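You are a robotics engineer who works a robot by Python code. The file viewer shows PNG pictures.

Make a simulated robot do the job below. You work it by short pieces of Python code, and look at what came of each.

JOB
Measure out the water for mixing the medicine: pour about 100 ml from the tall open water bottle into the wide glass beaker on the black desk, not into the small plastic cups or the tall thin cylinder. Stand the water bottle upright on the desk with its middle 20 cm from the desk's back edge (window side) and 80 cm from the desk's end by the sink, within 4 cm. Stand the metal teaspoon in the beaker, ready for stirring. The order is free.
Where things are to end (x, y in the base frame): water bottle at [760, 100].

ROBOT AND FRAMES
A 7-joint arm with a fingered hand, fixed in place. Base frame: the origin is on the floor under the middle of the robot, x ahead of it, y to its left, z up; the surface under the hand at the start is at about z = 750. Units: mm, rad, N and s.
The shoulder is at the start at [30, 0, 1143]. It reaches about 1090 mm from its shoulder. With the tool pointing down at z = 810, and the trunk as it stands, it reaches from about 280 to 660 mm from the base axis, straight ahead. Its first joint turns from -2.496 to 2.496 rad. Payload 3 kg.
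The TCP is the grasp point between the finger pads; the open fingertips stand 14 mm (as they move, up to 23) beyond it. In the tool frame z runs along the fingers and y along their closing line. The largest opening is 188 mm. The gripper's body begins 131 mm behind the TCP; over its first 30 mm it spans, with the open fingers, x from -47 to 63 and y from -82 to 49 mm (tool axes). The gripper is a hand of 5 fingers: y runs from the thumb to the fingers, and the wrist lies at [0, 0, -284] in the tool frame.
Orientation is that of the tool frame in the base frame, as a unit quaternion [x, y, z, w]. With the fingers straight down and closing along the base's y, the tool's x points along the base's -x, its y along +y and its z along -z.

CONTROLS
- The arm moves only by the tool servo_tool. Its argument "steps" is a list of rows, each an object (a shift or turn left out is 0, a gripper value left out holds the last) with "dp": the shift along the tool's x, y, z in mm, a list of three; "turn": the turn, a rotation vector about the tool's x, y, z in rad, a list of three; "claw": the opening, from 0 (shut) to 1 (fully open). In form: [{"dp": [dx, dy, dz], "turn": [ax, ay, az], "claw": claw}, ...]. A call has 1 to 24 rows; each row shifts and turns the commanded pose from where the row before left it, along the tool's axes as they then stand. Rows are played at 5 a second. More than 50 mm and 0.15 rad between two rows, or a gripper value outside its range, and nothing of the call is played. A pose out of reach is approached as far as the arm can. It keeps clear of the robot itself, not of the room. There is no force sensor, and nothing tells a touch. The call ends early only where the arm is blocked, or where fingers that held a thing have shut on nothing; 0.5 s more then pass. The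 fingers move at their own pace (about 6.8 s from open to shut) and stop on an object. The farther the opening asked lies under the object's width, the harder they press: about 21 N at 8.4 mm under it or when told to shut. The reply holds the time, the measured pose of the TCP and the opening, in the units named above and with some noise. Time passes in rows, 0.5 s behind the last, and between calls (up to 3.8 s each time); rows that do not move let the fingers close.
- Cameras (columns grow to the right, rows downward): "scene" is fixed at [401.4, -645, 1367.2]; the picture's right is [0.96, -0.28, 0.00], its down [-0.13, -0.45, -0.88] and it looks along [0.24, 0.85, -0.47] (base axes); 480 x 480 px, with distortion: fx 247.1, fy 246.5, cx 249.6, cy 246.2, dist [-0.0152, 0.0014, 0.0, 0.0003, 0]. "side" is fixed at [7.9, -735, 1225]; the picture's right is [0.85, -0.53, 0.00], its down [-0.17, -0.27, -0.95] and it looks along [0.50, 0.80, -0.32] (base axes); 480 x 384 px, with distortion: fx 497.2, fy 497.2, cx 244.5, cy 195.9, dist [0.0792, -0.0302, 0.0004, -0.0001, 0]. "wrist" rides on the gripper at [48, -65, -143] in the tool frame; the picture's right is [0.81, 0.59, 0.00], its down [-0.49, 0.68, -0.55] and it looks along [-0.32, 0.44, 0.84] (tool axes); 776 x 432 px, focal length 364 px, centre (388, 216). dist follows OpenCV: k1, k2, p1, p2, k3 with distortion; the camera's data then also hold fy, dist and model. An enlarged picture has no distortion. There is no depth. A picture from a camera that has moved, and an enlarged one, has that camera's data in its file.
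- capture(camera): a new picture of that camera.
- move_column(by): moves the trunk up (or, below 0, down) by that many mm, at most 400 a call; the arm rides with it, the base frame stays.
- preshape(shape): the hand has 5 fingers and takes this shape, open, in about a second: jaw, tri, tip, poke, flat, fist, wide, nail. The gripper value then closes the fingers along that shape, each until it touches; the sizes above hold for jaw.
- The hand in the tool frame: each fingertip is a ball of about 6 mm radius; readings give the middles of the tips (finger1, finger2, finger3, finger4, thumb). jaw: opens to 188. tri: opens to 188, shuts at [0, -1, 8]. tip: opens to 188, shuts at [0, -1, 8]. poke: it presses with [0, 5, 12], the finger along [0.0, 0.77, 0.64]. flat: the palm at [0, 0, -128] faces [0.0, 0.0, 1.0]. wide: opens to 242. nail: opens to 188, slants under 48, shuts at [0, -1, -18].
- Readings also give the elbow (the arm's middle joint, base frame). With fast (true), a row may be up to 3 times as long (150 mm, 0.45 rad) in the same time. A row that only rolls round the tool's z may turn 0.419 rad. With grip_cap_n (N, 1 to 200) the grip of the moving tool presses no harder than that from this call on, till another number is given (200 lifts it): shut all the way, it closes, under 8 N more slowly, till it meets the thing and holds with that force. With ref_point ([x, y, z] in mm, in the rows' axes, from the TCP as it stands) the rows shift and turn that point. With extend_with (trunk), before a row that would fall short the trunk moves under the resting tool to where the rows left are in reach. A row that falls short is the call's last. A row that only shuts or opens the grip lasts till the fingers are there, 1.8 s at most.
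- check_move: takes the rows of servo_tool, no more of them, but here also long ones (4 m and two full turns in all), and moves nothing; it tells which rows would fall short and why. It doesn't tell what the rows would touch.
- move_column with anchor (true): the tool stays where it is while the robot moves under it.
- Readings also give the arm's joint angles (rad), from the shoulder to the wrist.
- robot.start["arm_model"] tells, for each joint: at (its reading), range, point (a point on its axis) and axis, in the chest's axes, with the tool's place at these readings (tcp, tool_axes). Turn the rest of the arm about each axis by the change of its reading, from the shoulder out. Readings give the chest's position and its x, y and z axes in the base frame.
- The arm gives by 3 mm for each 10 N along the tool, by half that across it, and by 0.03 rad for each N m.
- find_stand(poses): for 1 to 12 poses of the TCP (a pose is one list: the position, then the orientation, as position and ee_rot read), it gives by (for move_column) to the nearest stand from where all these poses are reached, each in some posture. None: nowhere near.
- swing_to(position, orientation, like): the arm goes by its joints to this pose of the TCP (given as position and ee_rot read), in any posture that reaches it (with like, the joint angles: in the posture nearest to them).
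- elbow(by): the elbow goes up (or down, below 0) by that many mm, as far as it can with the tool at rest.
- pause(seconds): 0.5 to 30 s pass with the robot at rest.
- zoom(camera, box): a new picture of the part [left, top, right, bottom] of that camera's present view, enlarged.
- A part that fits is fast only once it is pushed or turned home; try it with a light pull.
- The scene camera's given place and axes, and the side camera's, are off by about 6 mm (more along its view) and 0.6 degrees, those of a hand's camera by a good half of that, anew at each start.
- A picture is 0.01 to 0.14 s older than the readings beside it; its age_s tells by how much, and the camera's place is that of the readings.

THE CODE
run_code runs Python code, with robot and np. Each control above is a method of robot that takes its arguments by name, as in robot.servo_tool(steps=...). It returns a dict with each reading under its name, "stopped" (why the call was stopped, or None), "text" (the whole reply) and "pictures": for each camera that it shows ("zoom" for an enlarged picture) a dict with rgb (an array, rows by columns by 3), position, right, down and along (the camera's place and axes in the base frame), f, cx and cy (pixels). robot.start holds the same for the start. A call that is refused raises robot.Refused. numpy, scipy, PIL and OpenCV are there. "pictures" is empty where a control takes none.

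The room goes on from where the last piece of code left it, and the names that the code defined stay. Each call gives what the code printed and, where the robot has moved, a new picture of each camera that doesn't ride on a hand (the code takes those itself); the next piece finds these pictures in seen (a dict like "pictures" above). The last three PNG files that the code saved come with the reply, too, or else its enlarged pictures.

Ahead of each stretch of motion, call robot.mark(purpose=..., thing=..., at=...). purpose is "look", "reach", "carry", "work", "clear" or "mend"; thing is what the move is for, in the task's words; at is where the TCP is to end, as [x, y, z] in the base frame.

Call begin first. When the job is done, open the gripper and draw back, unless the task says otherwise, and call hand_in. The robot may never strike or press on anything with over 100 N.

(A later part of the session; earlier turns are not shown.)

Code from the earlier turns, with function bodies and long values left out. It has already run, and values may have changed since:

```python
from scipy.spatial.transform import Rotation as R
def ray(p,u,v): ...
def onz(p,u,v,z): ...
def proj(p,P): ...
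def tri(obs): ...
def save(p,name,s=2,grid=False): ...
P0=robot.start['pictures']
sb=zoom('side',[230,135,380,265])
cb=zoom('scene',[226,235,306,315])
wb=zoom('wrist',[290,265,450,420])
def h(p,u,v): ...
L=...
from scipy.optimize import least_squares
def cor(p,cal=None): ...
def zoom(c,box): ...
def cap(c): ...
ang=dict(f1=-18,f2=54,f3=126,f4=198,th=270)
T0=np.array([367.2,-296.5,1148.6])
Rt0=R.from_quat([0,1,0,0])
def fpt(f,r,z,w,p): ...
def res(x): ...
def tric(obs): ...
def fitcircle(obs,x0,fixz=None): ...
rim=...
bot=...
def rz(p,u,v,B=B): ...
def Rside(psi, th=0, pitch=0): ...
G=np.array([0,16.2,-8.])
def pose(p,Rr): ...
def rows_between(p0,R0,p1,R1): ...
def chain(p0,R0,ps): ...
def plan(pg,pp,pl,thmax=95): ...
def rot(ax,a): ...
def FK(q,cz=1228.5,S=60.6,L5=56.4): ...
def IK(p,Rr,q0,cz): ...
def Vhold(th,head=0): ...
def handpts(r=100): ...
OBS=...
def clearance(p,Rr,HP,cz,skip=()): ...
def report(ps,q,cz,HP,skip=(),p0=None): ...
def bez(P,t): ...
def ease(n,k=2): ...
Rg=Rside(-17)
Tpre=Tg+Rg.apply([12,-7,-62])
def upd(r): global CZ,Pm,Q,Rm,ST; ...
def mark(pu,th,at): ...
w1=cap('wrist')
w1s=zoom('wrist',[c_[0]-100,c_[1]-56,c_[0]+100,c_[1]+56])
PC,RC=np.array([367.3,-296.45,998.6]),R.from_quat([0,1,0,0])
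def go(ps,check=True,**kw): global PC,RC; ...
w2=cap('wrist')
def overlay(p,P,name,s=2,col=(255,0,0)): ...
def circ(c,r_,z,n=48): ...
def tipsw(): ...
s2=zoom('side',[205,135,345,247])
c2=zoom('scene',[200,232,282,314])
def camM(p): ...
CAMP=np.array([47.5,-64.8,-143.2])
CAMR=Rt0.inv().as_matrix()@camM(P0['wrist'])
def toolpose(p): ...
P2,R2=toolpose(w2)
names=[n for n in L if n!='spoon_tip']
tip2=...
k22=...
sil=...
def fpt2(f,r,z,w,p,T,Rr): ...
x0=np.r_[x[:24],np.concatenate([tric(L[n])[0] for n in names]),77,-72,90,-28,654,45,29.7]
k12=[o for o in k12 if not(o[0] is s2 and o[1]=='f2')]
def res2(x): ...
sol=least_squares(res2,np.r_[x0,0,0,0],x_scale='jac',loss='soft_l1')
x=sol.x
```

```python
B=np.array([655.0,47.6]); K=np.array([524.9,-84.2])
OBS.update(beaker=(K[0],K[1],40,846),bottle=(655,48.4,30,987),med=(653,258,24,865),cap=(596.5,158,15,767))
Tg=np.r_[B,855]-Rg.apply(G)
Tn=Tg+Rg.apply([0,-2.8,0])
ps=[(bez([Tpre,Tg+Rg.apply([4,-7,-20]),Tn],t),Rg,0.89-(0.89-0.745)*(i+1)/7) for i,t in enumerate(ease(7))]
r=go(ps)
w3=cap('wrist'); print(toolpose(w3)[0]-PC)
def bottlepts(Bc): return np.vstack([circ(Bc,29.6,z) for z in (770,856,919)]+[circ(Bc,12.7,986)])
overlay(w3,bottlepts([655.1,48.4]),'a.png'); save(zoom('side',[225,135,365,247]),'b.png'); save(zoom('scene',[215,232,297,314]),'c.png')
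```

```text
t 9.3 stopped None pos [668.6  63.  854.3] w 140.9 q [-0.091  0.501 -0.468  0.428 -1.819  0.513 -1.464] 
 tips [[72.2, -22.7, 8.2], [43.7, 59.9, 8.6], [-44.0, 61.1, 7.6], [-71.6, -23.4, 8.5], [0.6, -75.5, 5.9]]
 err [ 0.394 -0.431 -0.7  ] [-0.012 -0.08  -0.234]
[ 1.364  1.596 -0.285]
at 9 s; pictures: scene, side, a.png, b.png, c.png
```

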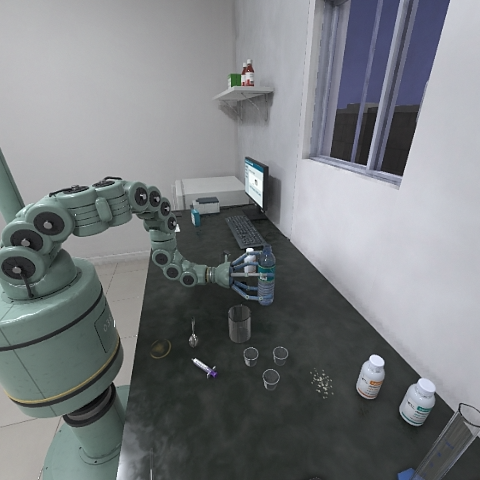

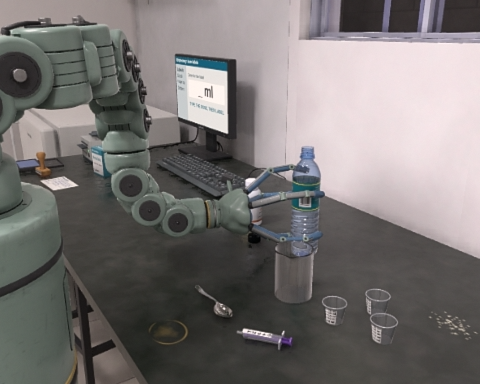

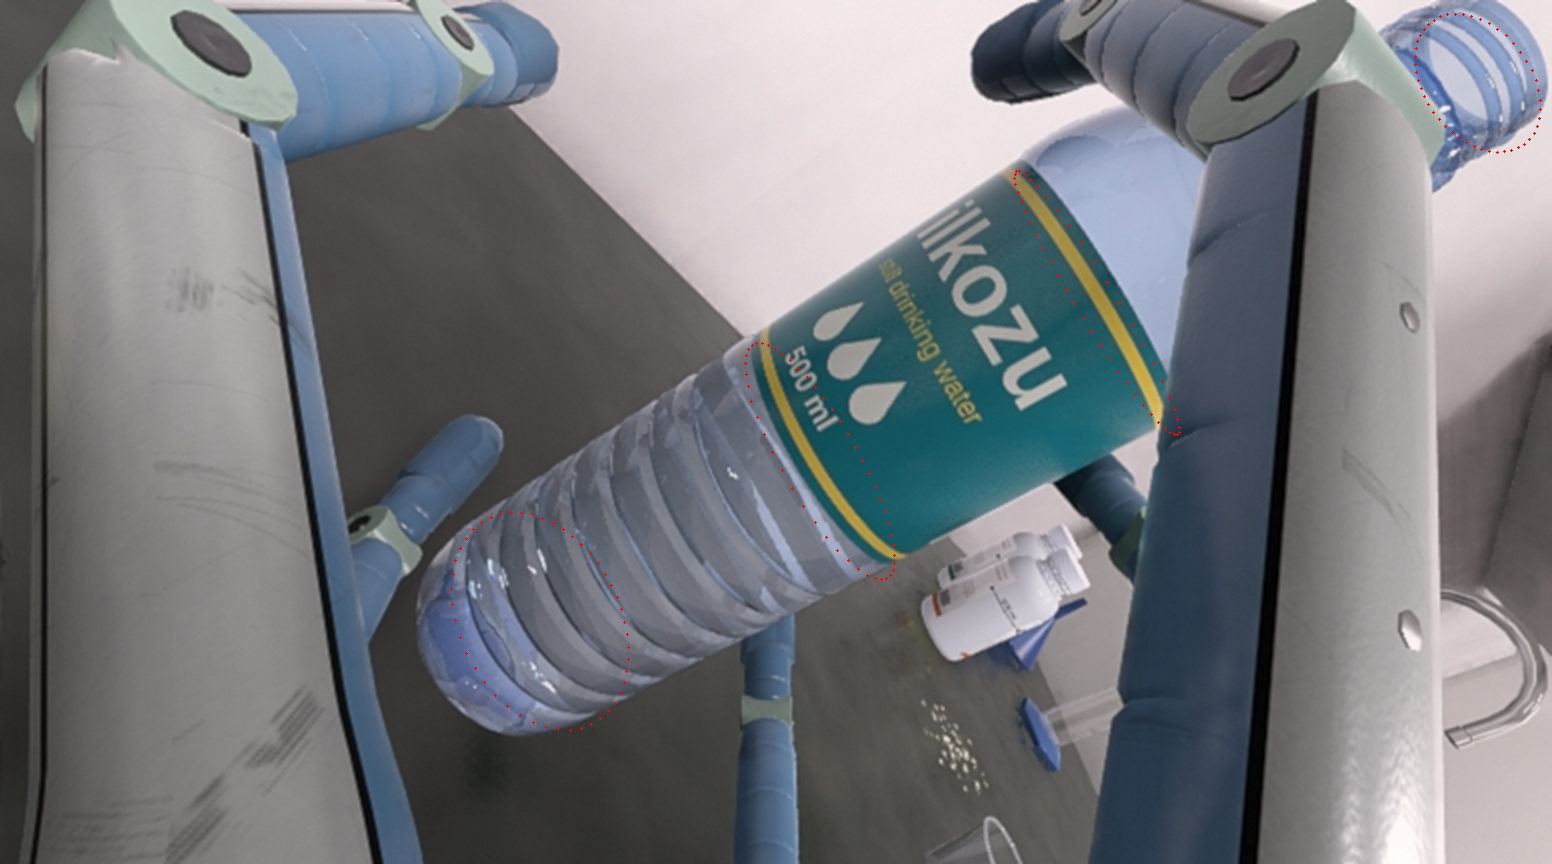

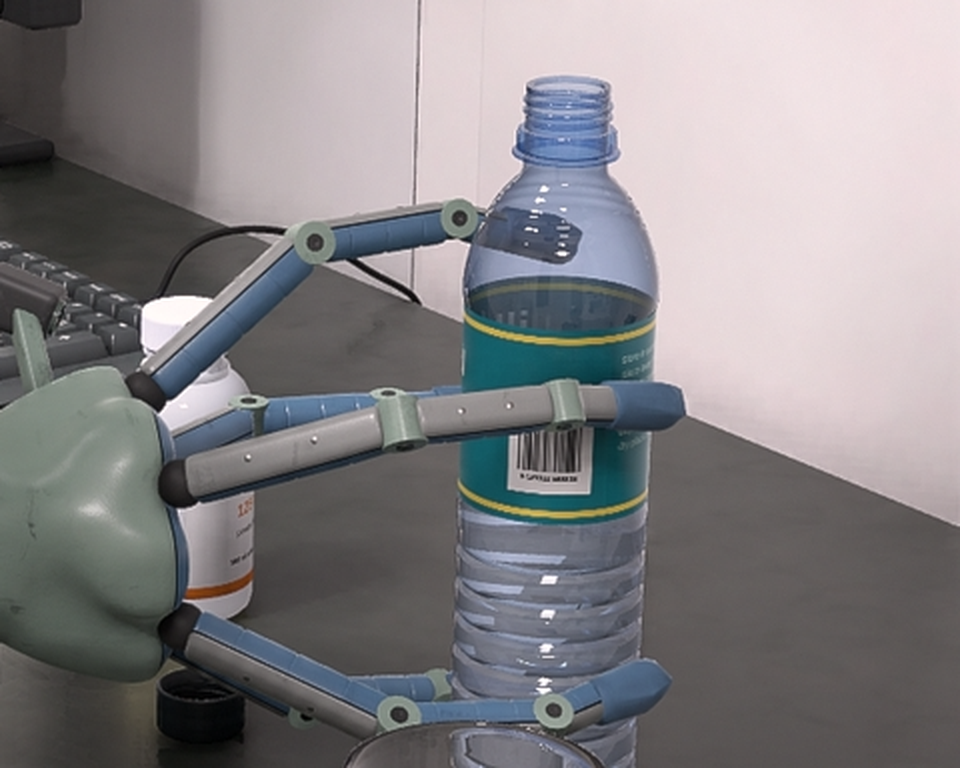

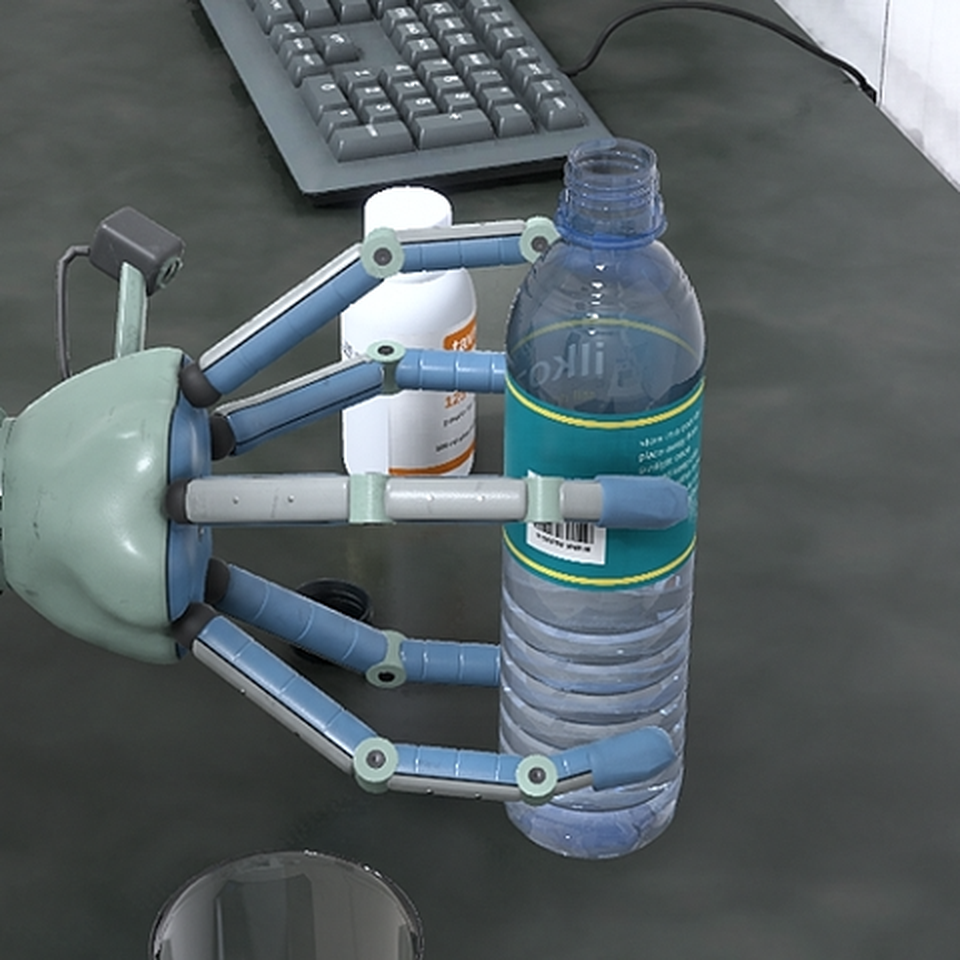

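```python
Tg2=Tn+Rg.apply([0,2.0,0])
ps=[(Tn+(Tg2-Tn)*min(1,(i+1)/3),Rg,0.745-0.029*(i+1)) for i in range(7)]
r=go(ps)
w4=cap('wrist'); print(toolpose(w4)[0]-PC)
overlay(w4,bottlepts([655.1,48.4]),'a.png'); overlay(zoom('side',[225,135,365,247]),bottlepts([655.1,48.4]),'b.png')
```

```text
t 11.7 stopped None pos [668.3  61.4 855. ] w 102.5 q [-0.089  0.499 -0.471  0.429 -1.819  0.513 -1.454] 
 tips [[54.4, -18.4, 8.2], [33.3, 46.7, 8.4], [-33.9, 46.6, 7.2], [-53.7, -18.1, 8.5], [-0.2, -57.8, 8.3]]
 err [ 0.679 -0.118  0.   ] [-0.012 -0.08  -0.234]
[0.566 1.113 1.393]
at 12 s; pictures: scene, side, a.png, b.png
```

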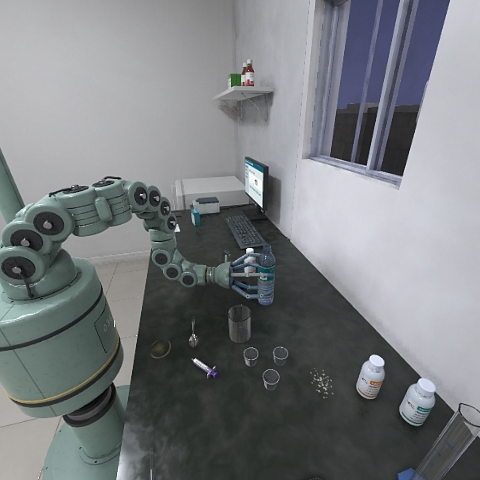

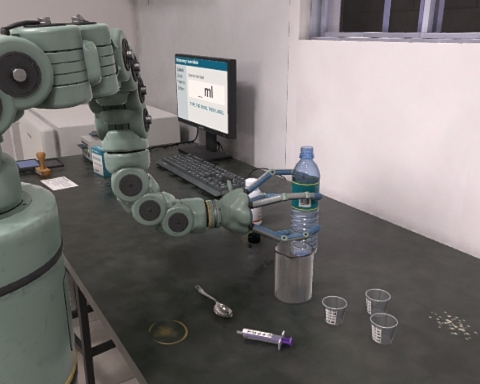

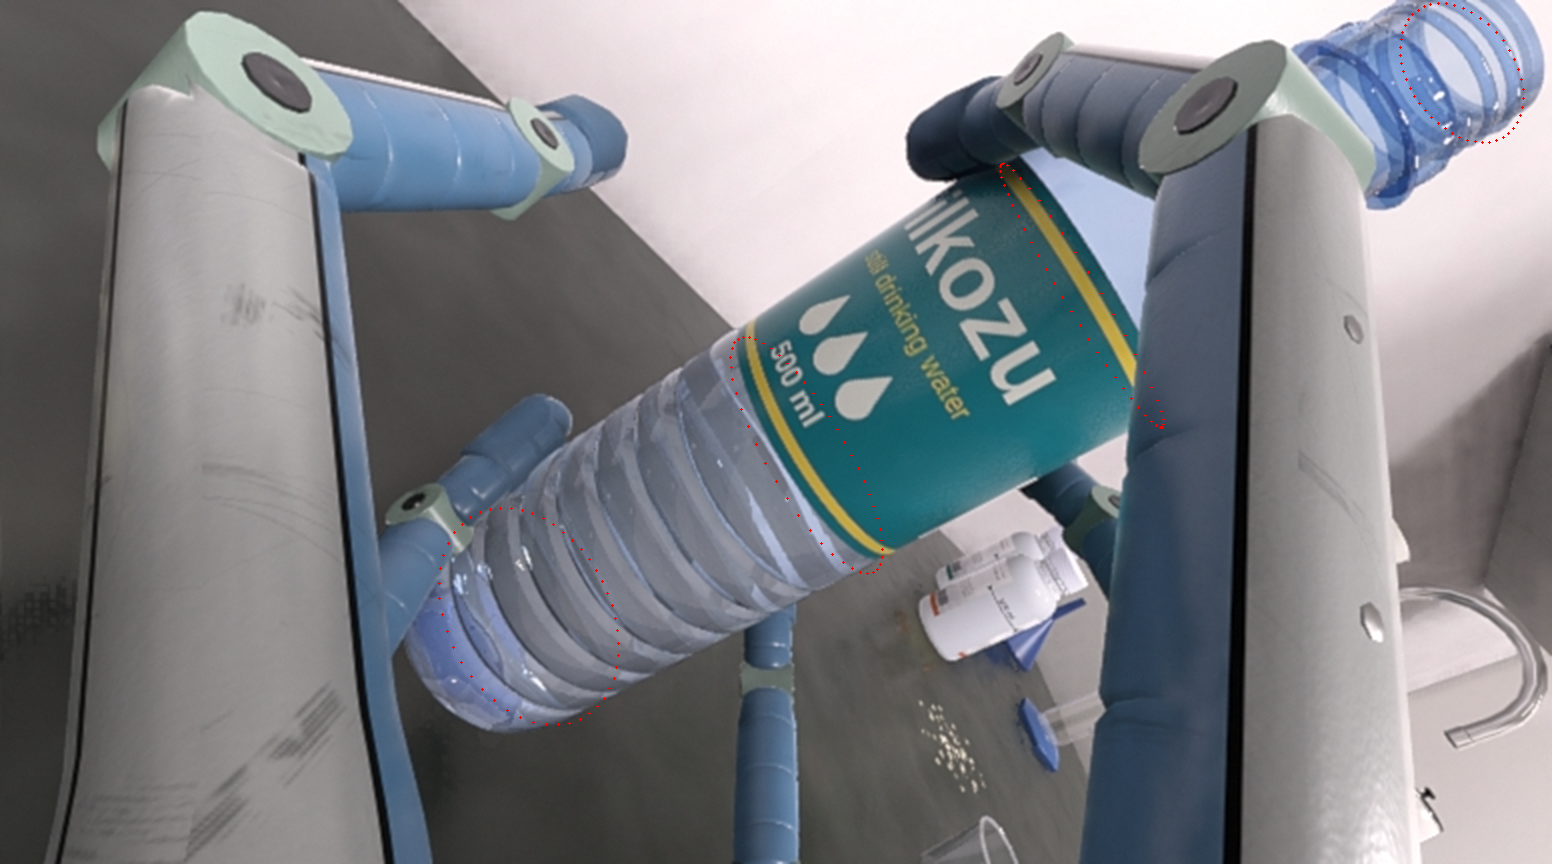

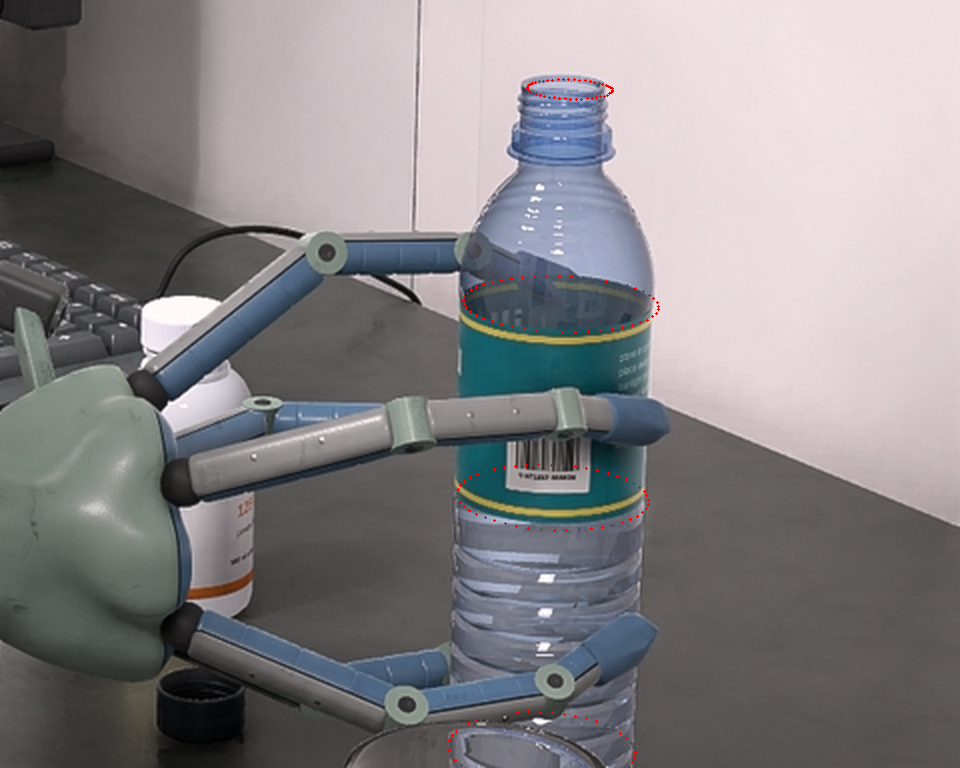

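```python
r=go([(PC,RC,0.0),(PC,RC,0.0)],check=False)
w5=cap('wrist'); print(toolpose(w5)[0]-PC)
overlay(w5,bottlepts([655.1,48.4]),'a.png'); overlay(zoom('side',[225,135,365,247]),bottlepts([655.1,48.4]),'b.png'); overlay(zoom('scene',[215,232,297,314]),bottlepts([655.1,48.4]),'c.png')
print(r['text'])
```

```text
t 17.5 stopped None pos [668.3  61.6 854.7] w 33.4 q [-0.089  0.499 -0.471  0.429 -1.817  0.513 -1.454] 
 tips [[7.0, -2.7, 10.4], [40.8, 57.3, 8.4], [-38.4, 51.9, 7.0], [-13.9, -4.2, 9.2], [-0.2, -9.3, 8.0]]
 err [ 0.679  0.082 -0.3  ] [ 0.136 -0.184 -0.246]
[0.533 1.145 0.842]
clock: 17.5
position: [668.3, 61.6, 854.7]
ee_rot: [0.698, -0.107, 0.7, 0.105]
width: 33.4
shape: jaw
fingertips: [[7.0, -2.7, 10.4], [40.8, 57.3, 8.4], [-38.4, 51.9, 7.0], [-13.9, -4.2, 9.2], [-0.2, -9.3, 8.0]]
joint angles: [-0.089, 0.499, -0.471, 0.429, -1.817, 0.513, -1.454]
elbow: [319.7, 193.5, 1051.7]
joints allow a turn about the tool's z of: [4.538, -1.571]
trunk travel left (down, up): [-102.0, 388.0]
chest position: [0.2, -1.1, 1078.5]
chest axes: [[1.0, 0.0, -0.0001], [0.0, 1.0, 0.0], [0.0001, 0.0, 1.0]]
at 20 s; pictures: scene, side, a.png, b.png, c.png
```

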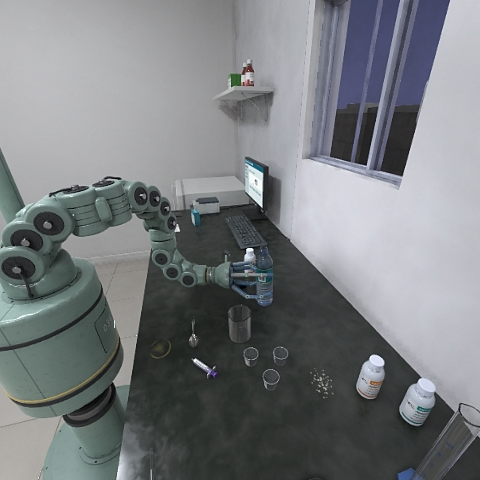

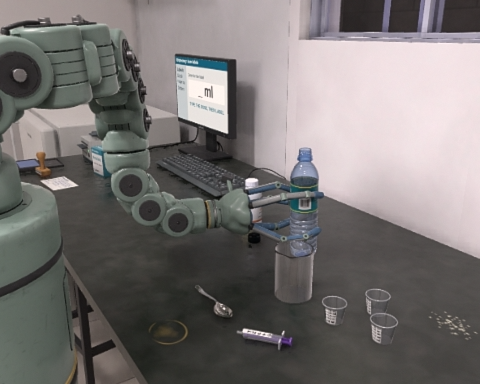

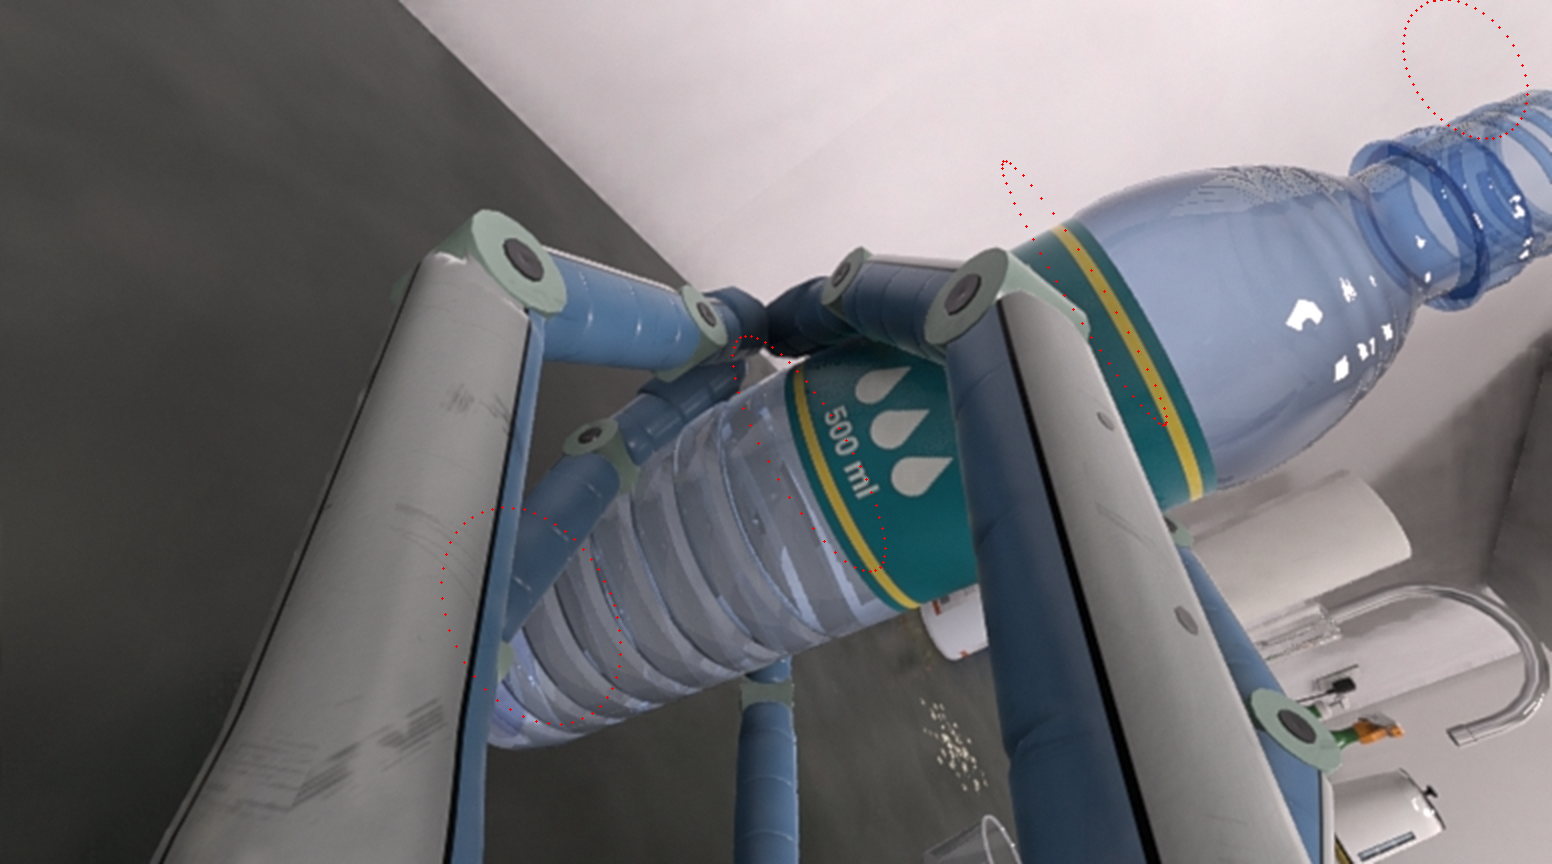

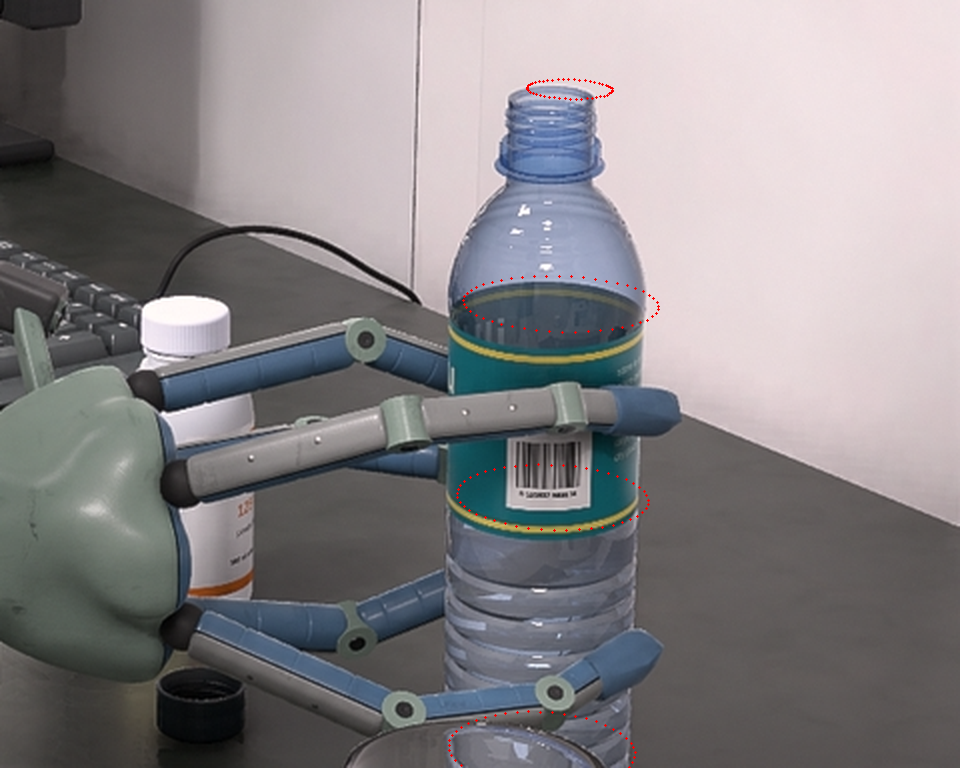

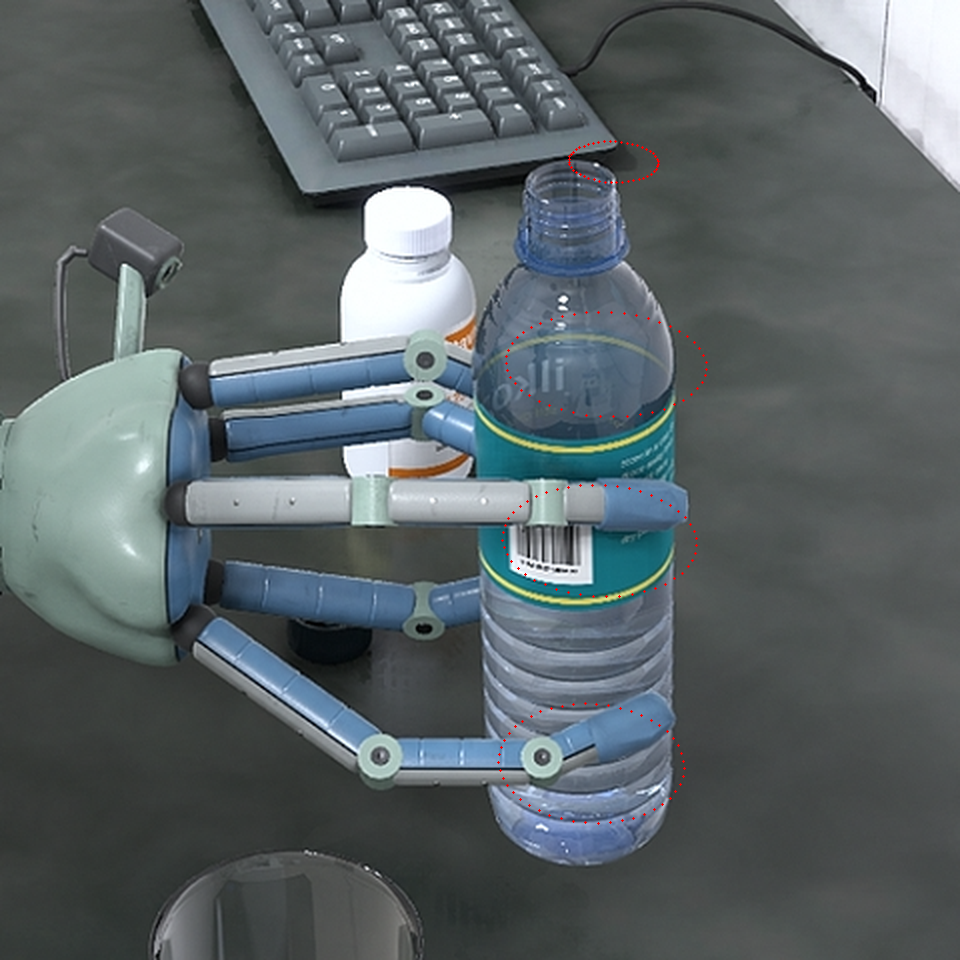

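```python
rr=robot.capture(camera='wrist'); print(rr['text']); w6=rr['pictures']['wrist']; w6['cam']='wrist'
s6=zoom('side',[225,135,385,263]); c6=zoom('scene',[215,232,297,314])
save(w6,'a.png'); save(s6,'b.png',3); save(c6,'c.png',3)
```

```text
taken
at 23 s; pictures: a.png, b.png, c.png
```

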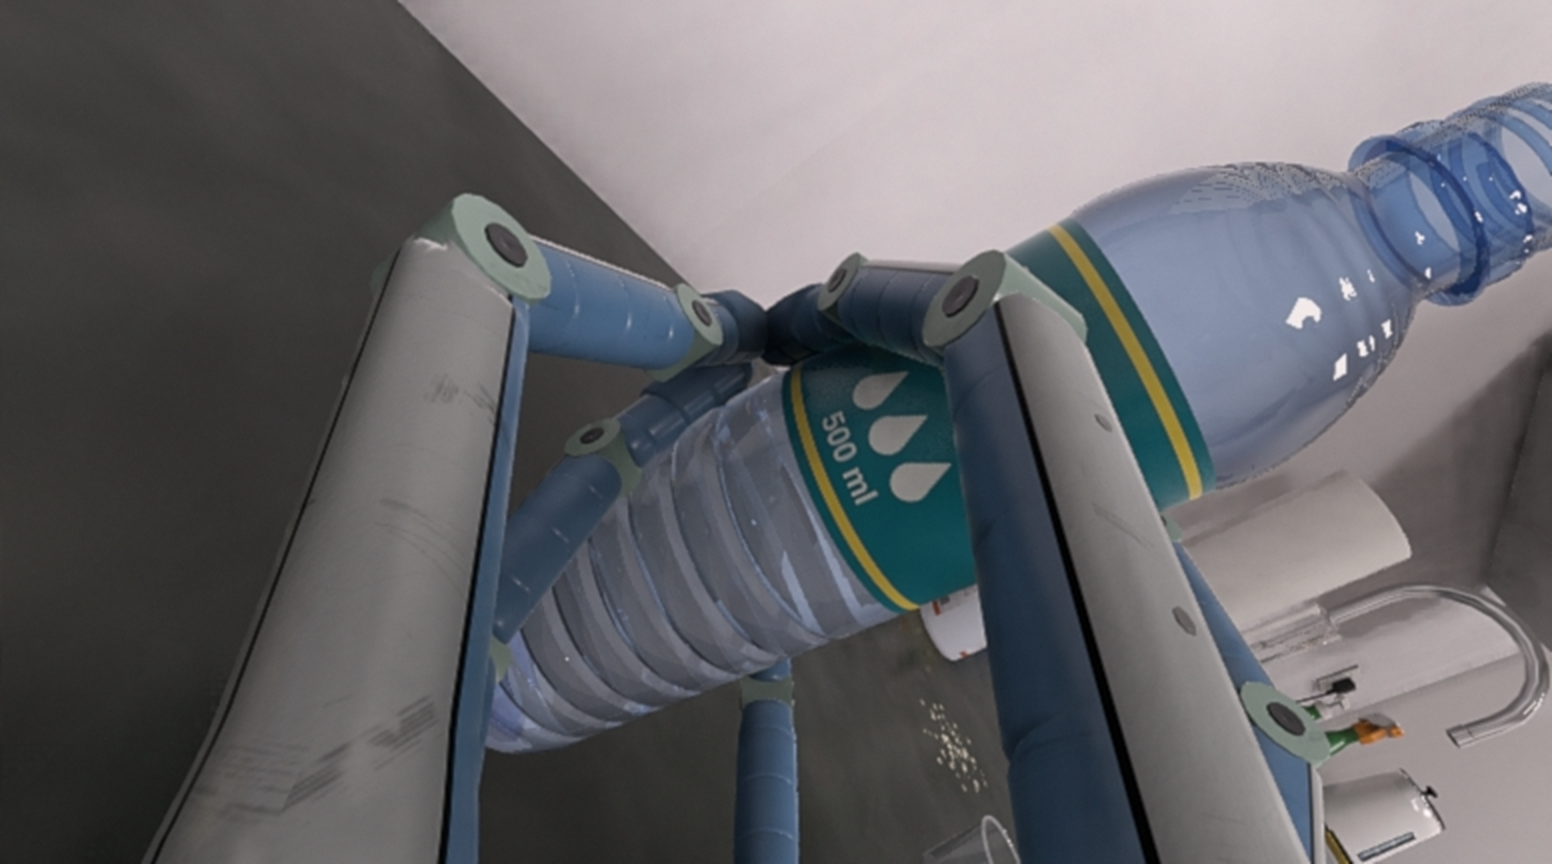

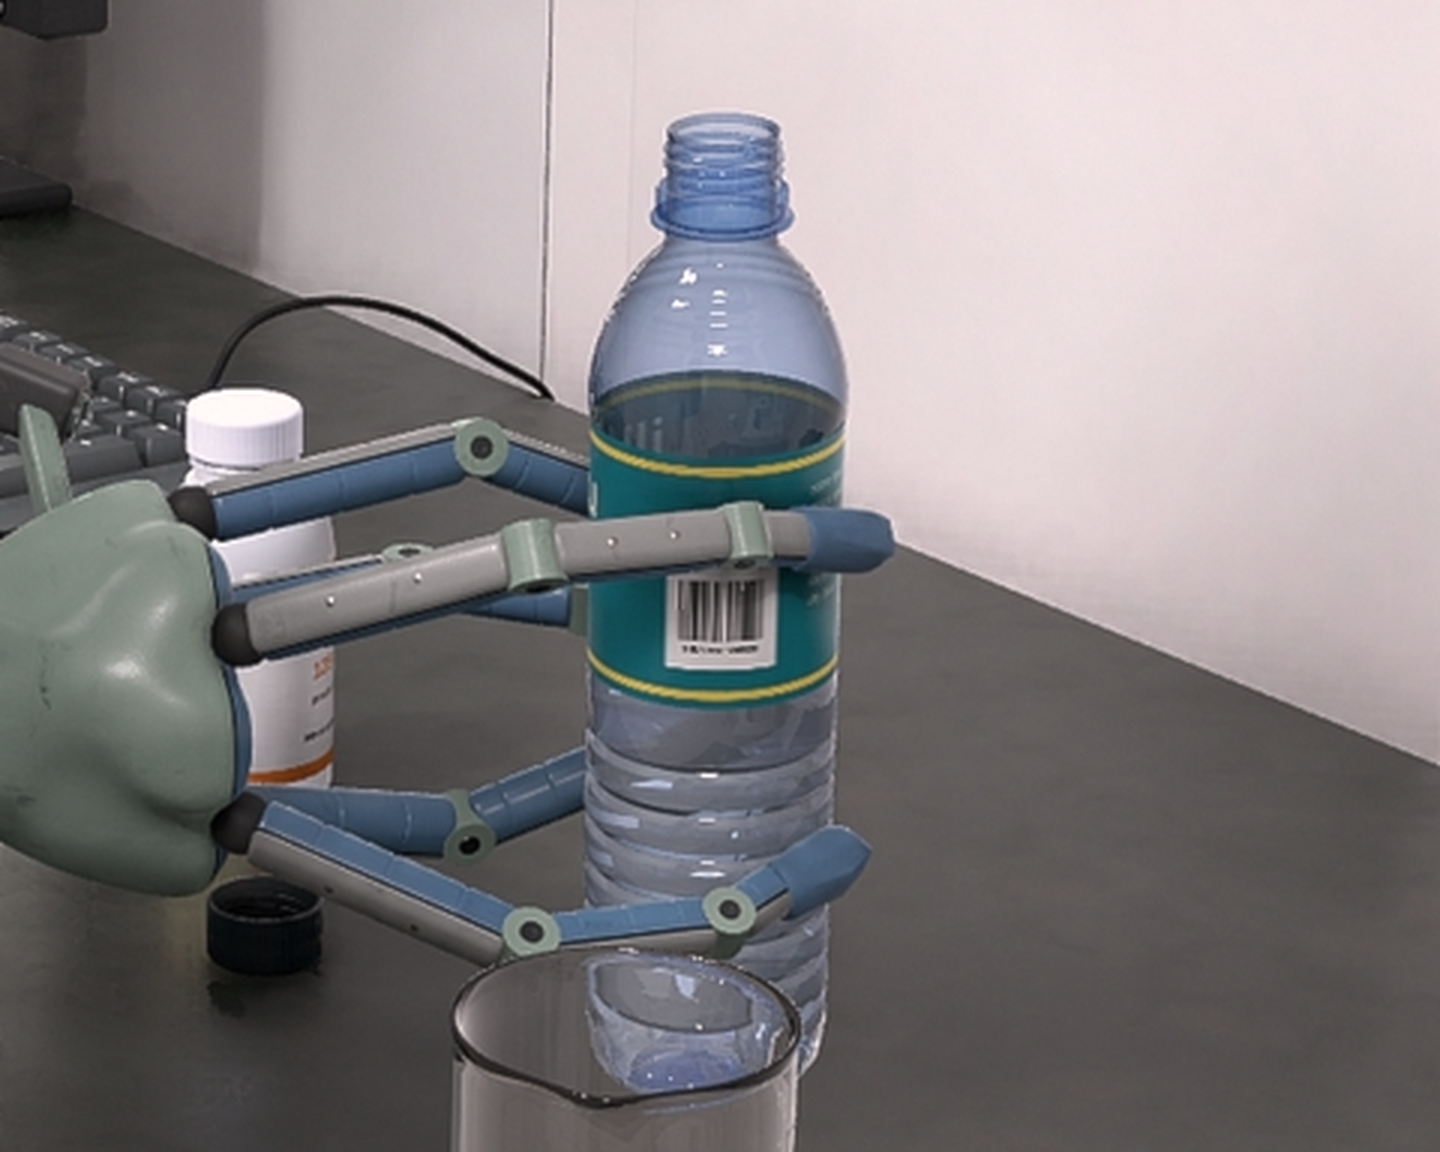

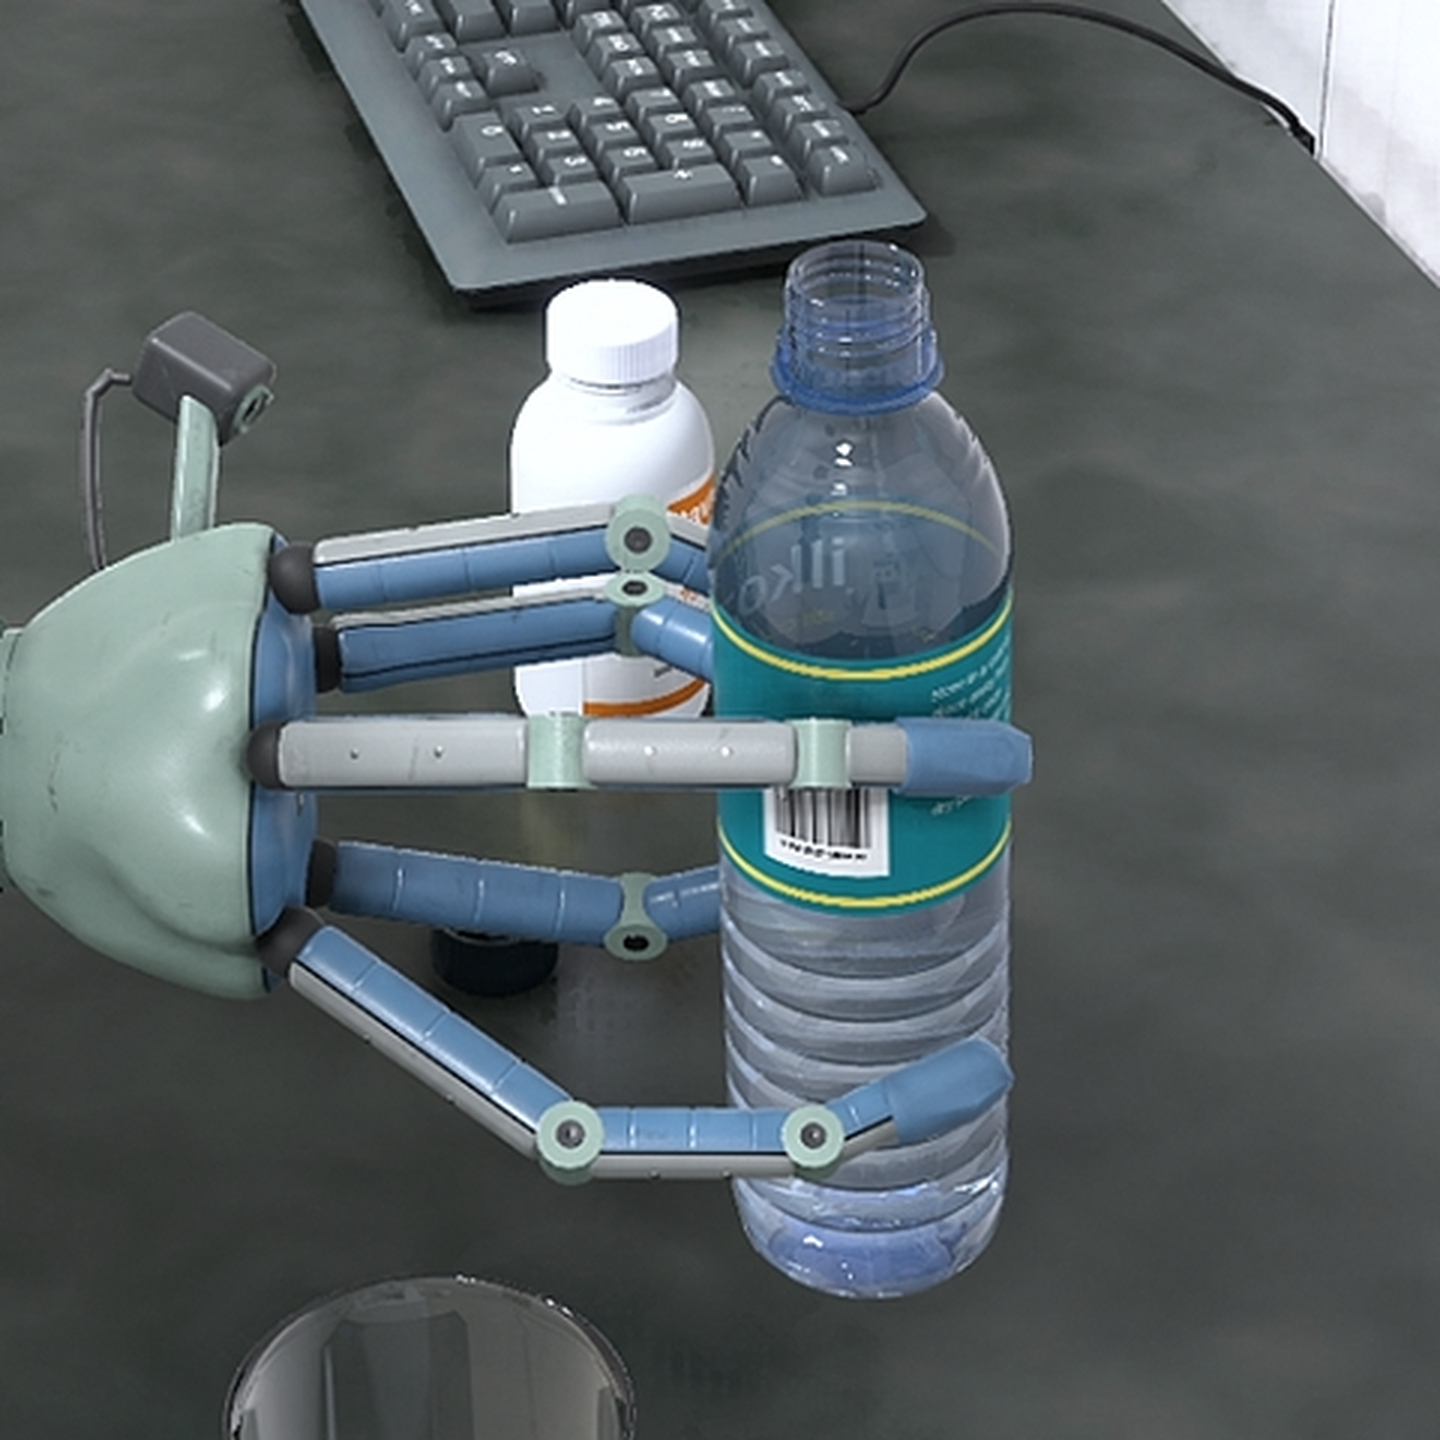

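```python
def fitbottle(mouth,sils,M0,A0):
    def f(x):
        M=x[:3];A=x[3:]/np.linalg.norm(x[3:]); r=[(np.linalg.norm(x[3:])-1)*10]
        for p,u,v in mouth:
            o,d=ray(cor(p),u,v); r+=list(np.cross(M-o,d))
        for p,u,v in sils:
            o,d=ray(cor(p),u,v); n=np.cross(d,A); n/=np.linalg.norm(n); r.append(abs(n@(M-o))-29.6)
        return r
    s_=least_squares(f,np.r_[M0,A0]); M=s_.x[:3];A=s_.x[3:]/np.linalg.norm(s_.x[3:])
    print('mouth',M,'axis',A,'tilt',np.degrees(np.arccos(A[2])),'base',M-236.4*A,'res',np.round(s_.fun[1:],1))
    return M,A
def t3(p,u,v): return (p,u/3,v/3)
M,A=fitbottle([t3(s6,724,129),t3(c6,855,275)],[t3(s6,589,430),t3(s6,847,430),t3(s6,585,660),t3(s6,839,660),t3(s6,584,880),t3(s6,831,880),t3(c6,711,600),t3(c6,1014,600),t3(c6,719,840),t3(c6,1012,840),t3(c6,727,1080),t3(c6,1009,1150),h(w6,1050,226),h(w6,790,370),h(w6,1200,497),h(w6,910,611),h(w6,640,716)],[640,40,986],[0,0,1])
Mt=RC.inv().apply(M-PC); At=RC.inv().apply(A); print('tool',Mt,At,Mt-At*Mt[0]/At[0])
mark('carry','water bottle',[590,60,900])
r=go([(PC+[0,0,d],RC) for d in (2,6,11,16,20)])
w7=cap('wrist'); s7=zoom('side',[225,135,385,263]); c7=zoom('scene',[215,232,297,314])
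def bpts(M,A):
    u=np.cross(A,[1,0.3,0]);u/=np.linalg.norm(u);v=np.cross(A,u);a=np.linspace(0,2*np.pi,40,endpoint=False)
    return np.vstack([M-A*d+r_*(np.outer(np.cos(a),u)+np.outer(np.sin(a),v)) for d,r_ in ((0,12.7),(66,29.6),(128,29.6),(222,29.6))])
def bnow(): return bpts(PC+RC.apply(Mt),RC.apply(At))
overlay(w7,bnow(),'a.png');overlay(s7,bnow(),'b.png');overlay(c7,bnow(),'c.png')
```

```text
mouth [638.639  36.82  987.555] axis [-0.056 -0.044  0.997] tilt 4.106782983174493 base [651.928  47.31  751.762] res [ 0.2 -0.1 -0.  -0.1  0.3  0.5 -0.3  0.1 -0.   0.1 -0.4  0.1  0.1 -0.2
  0.3 -0.2  0.5 -0.5 -0.3 -1.  -1.  -0.7 -0.5]
tool [132.555  32.092 -20.494] [ 0.997  0.059 -0.041] [  0.     24.269 -15.074]
t 25.6 stopped None pos [668.3  61.4 873.5] w 38.8 q [-0.117  0.475 -0.485  0.443 -1.775  0.494 -1.426] 
 tips [[5.0, -2.3, 8.0], [40.1, 54.7, 8.6], [-38.4, 51.9, 7.0], [-8.8, -3.2, 7.4], [-0.2, -9.0, 5.0]]
 err [ 0.679 -0.118 -1.5  ] [ 0.148 -0.104  0.087]
at 28 s; pictures: scene, side, a.png, b.png, c.png
```

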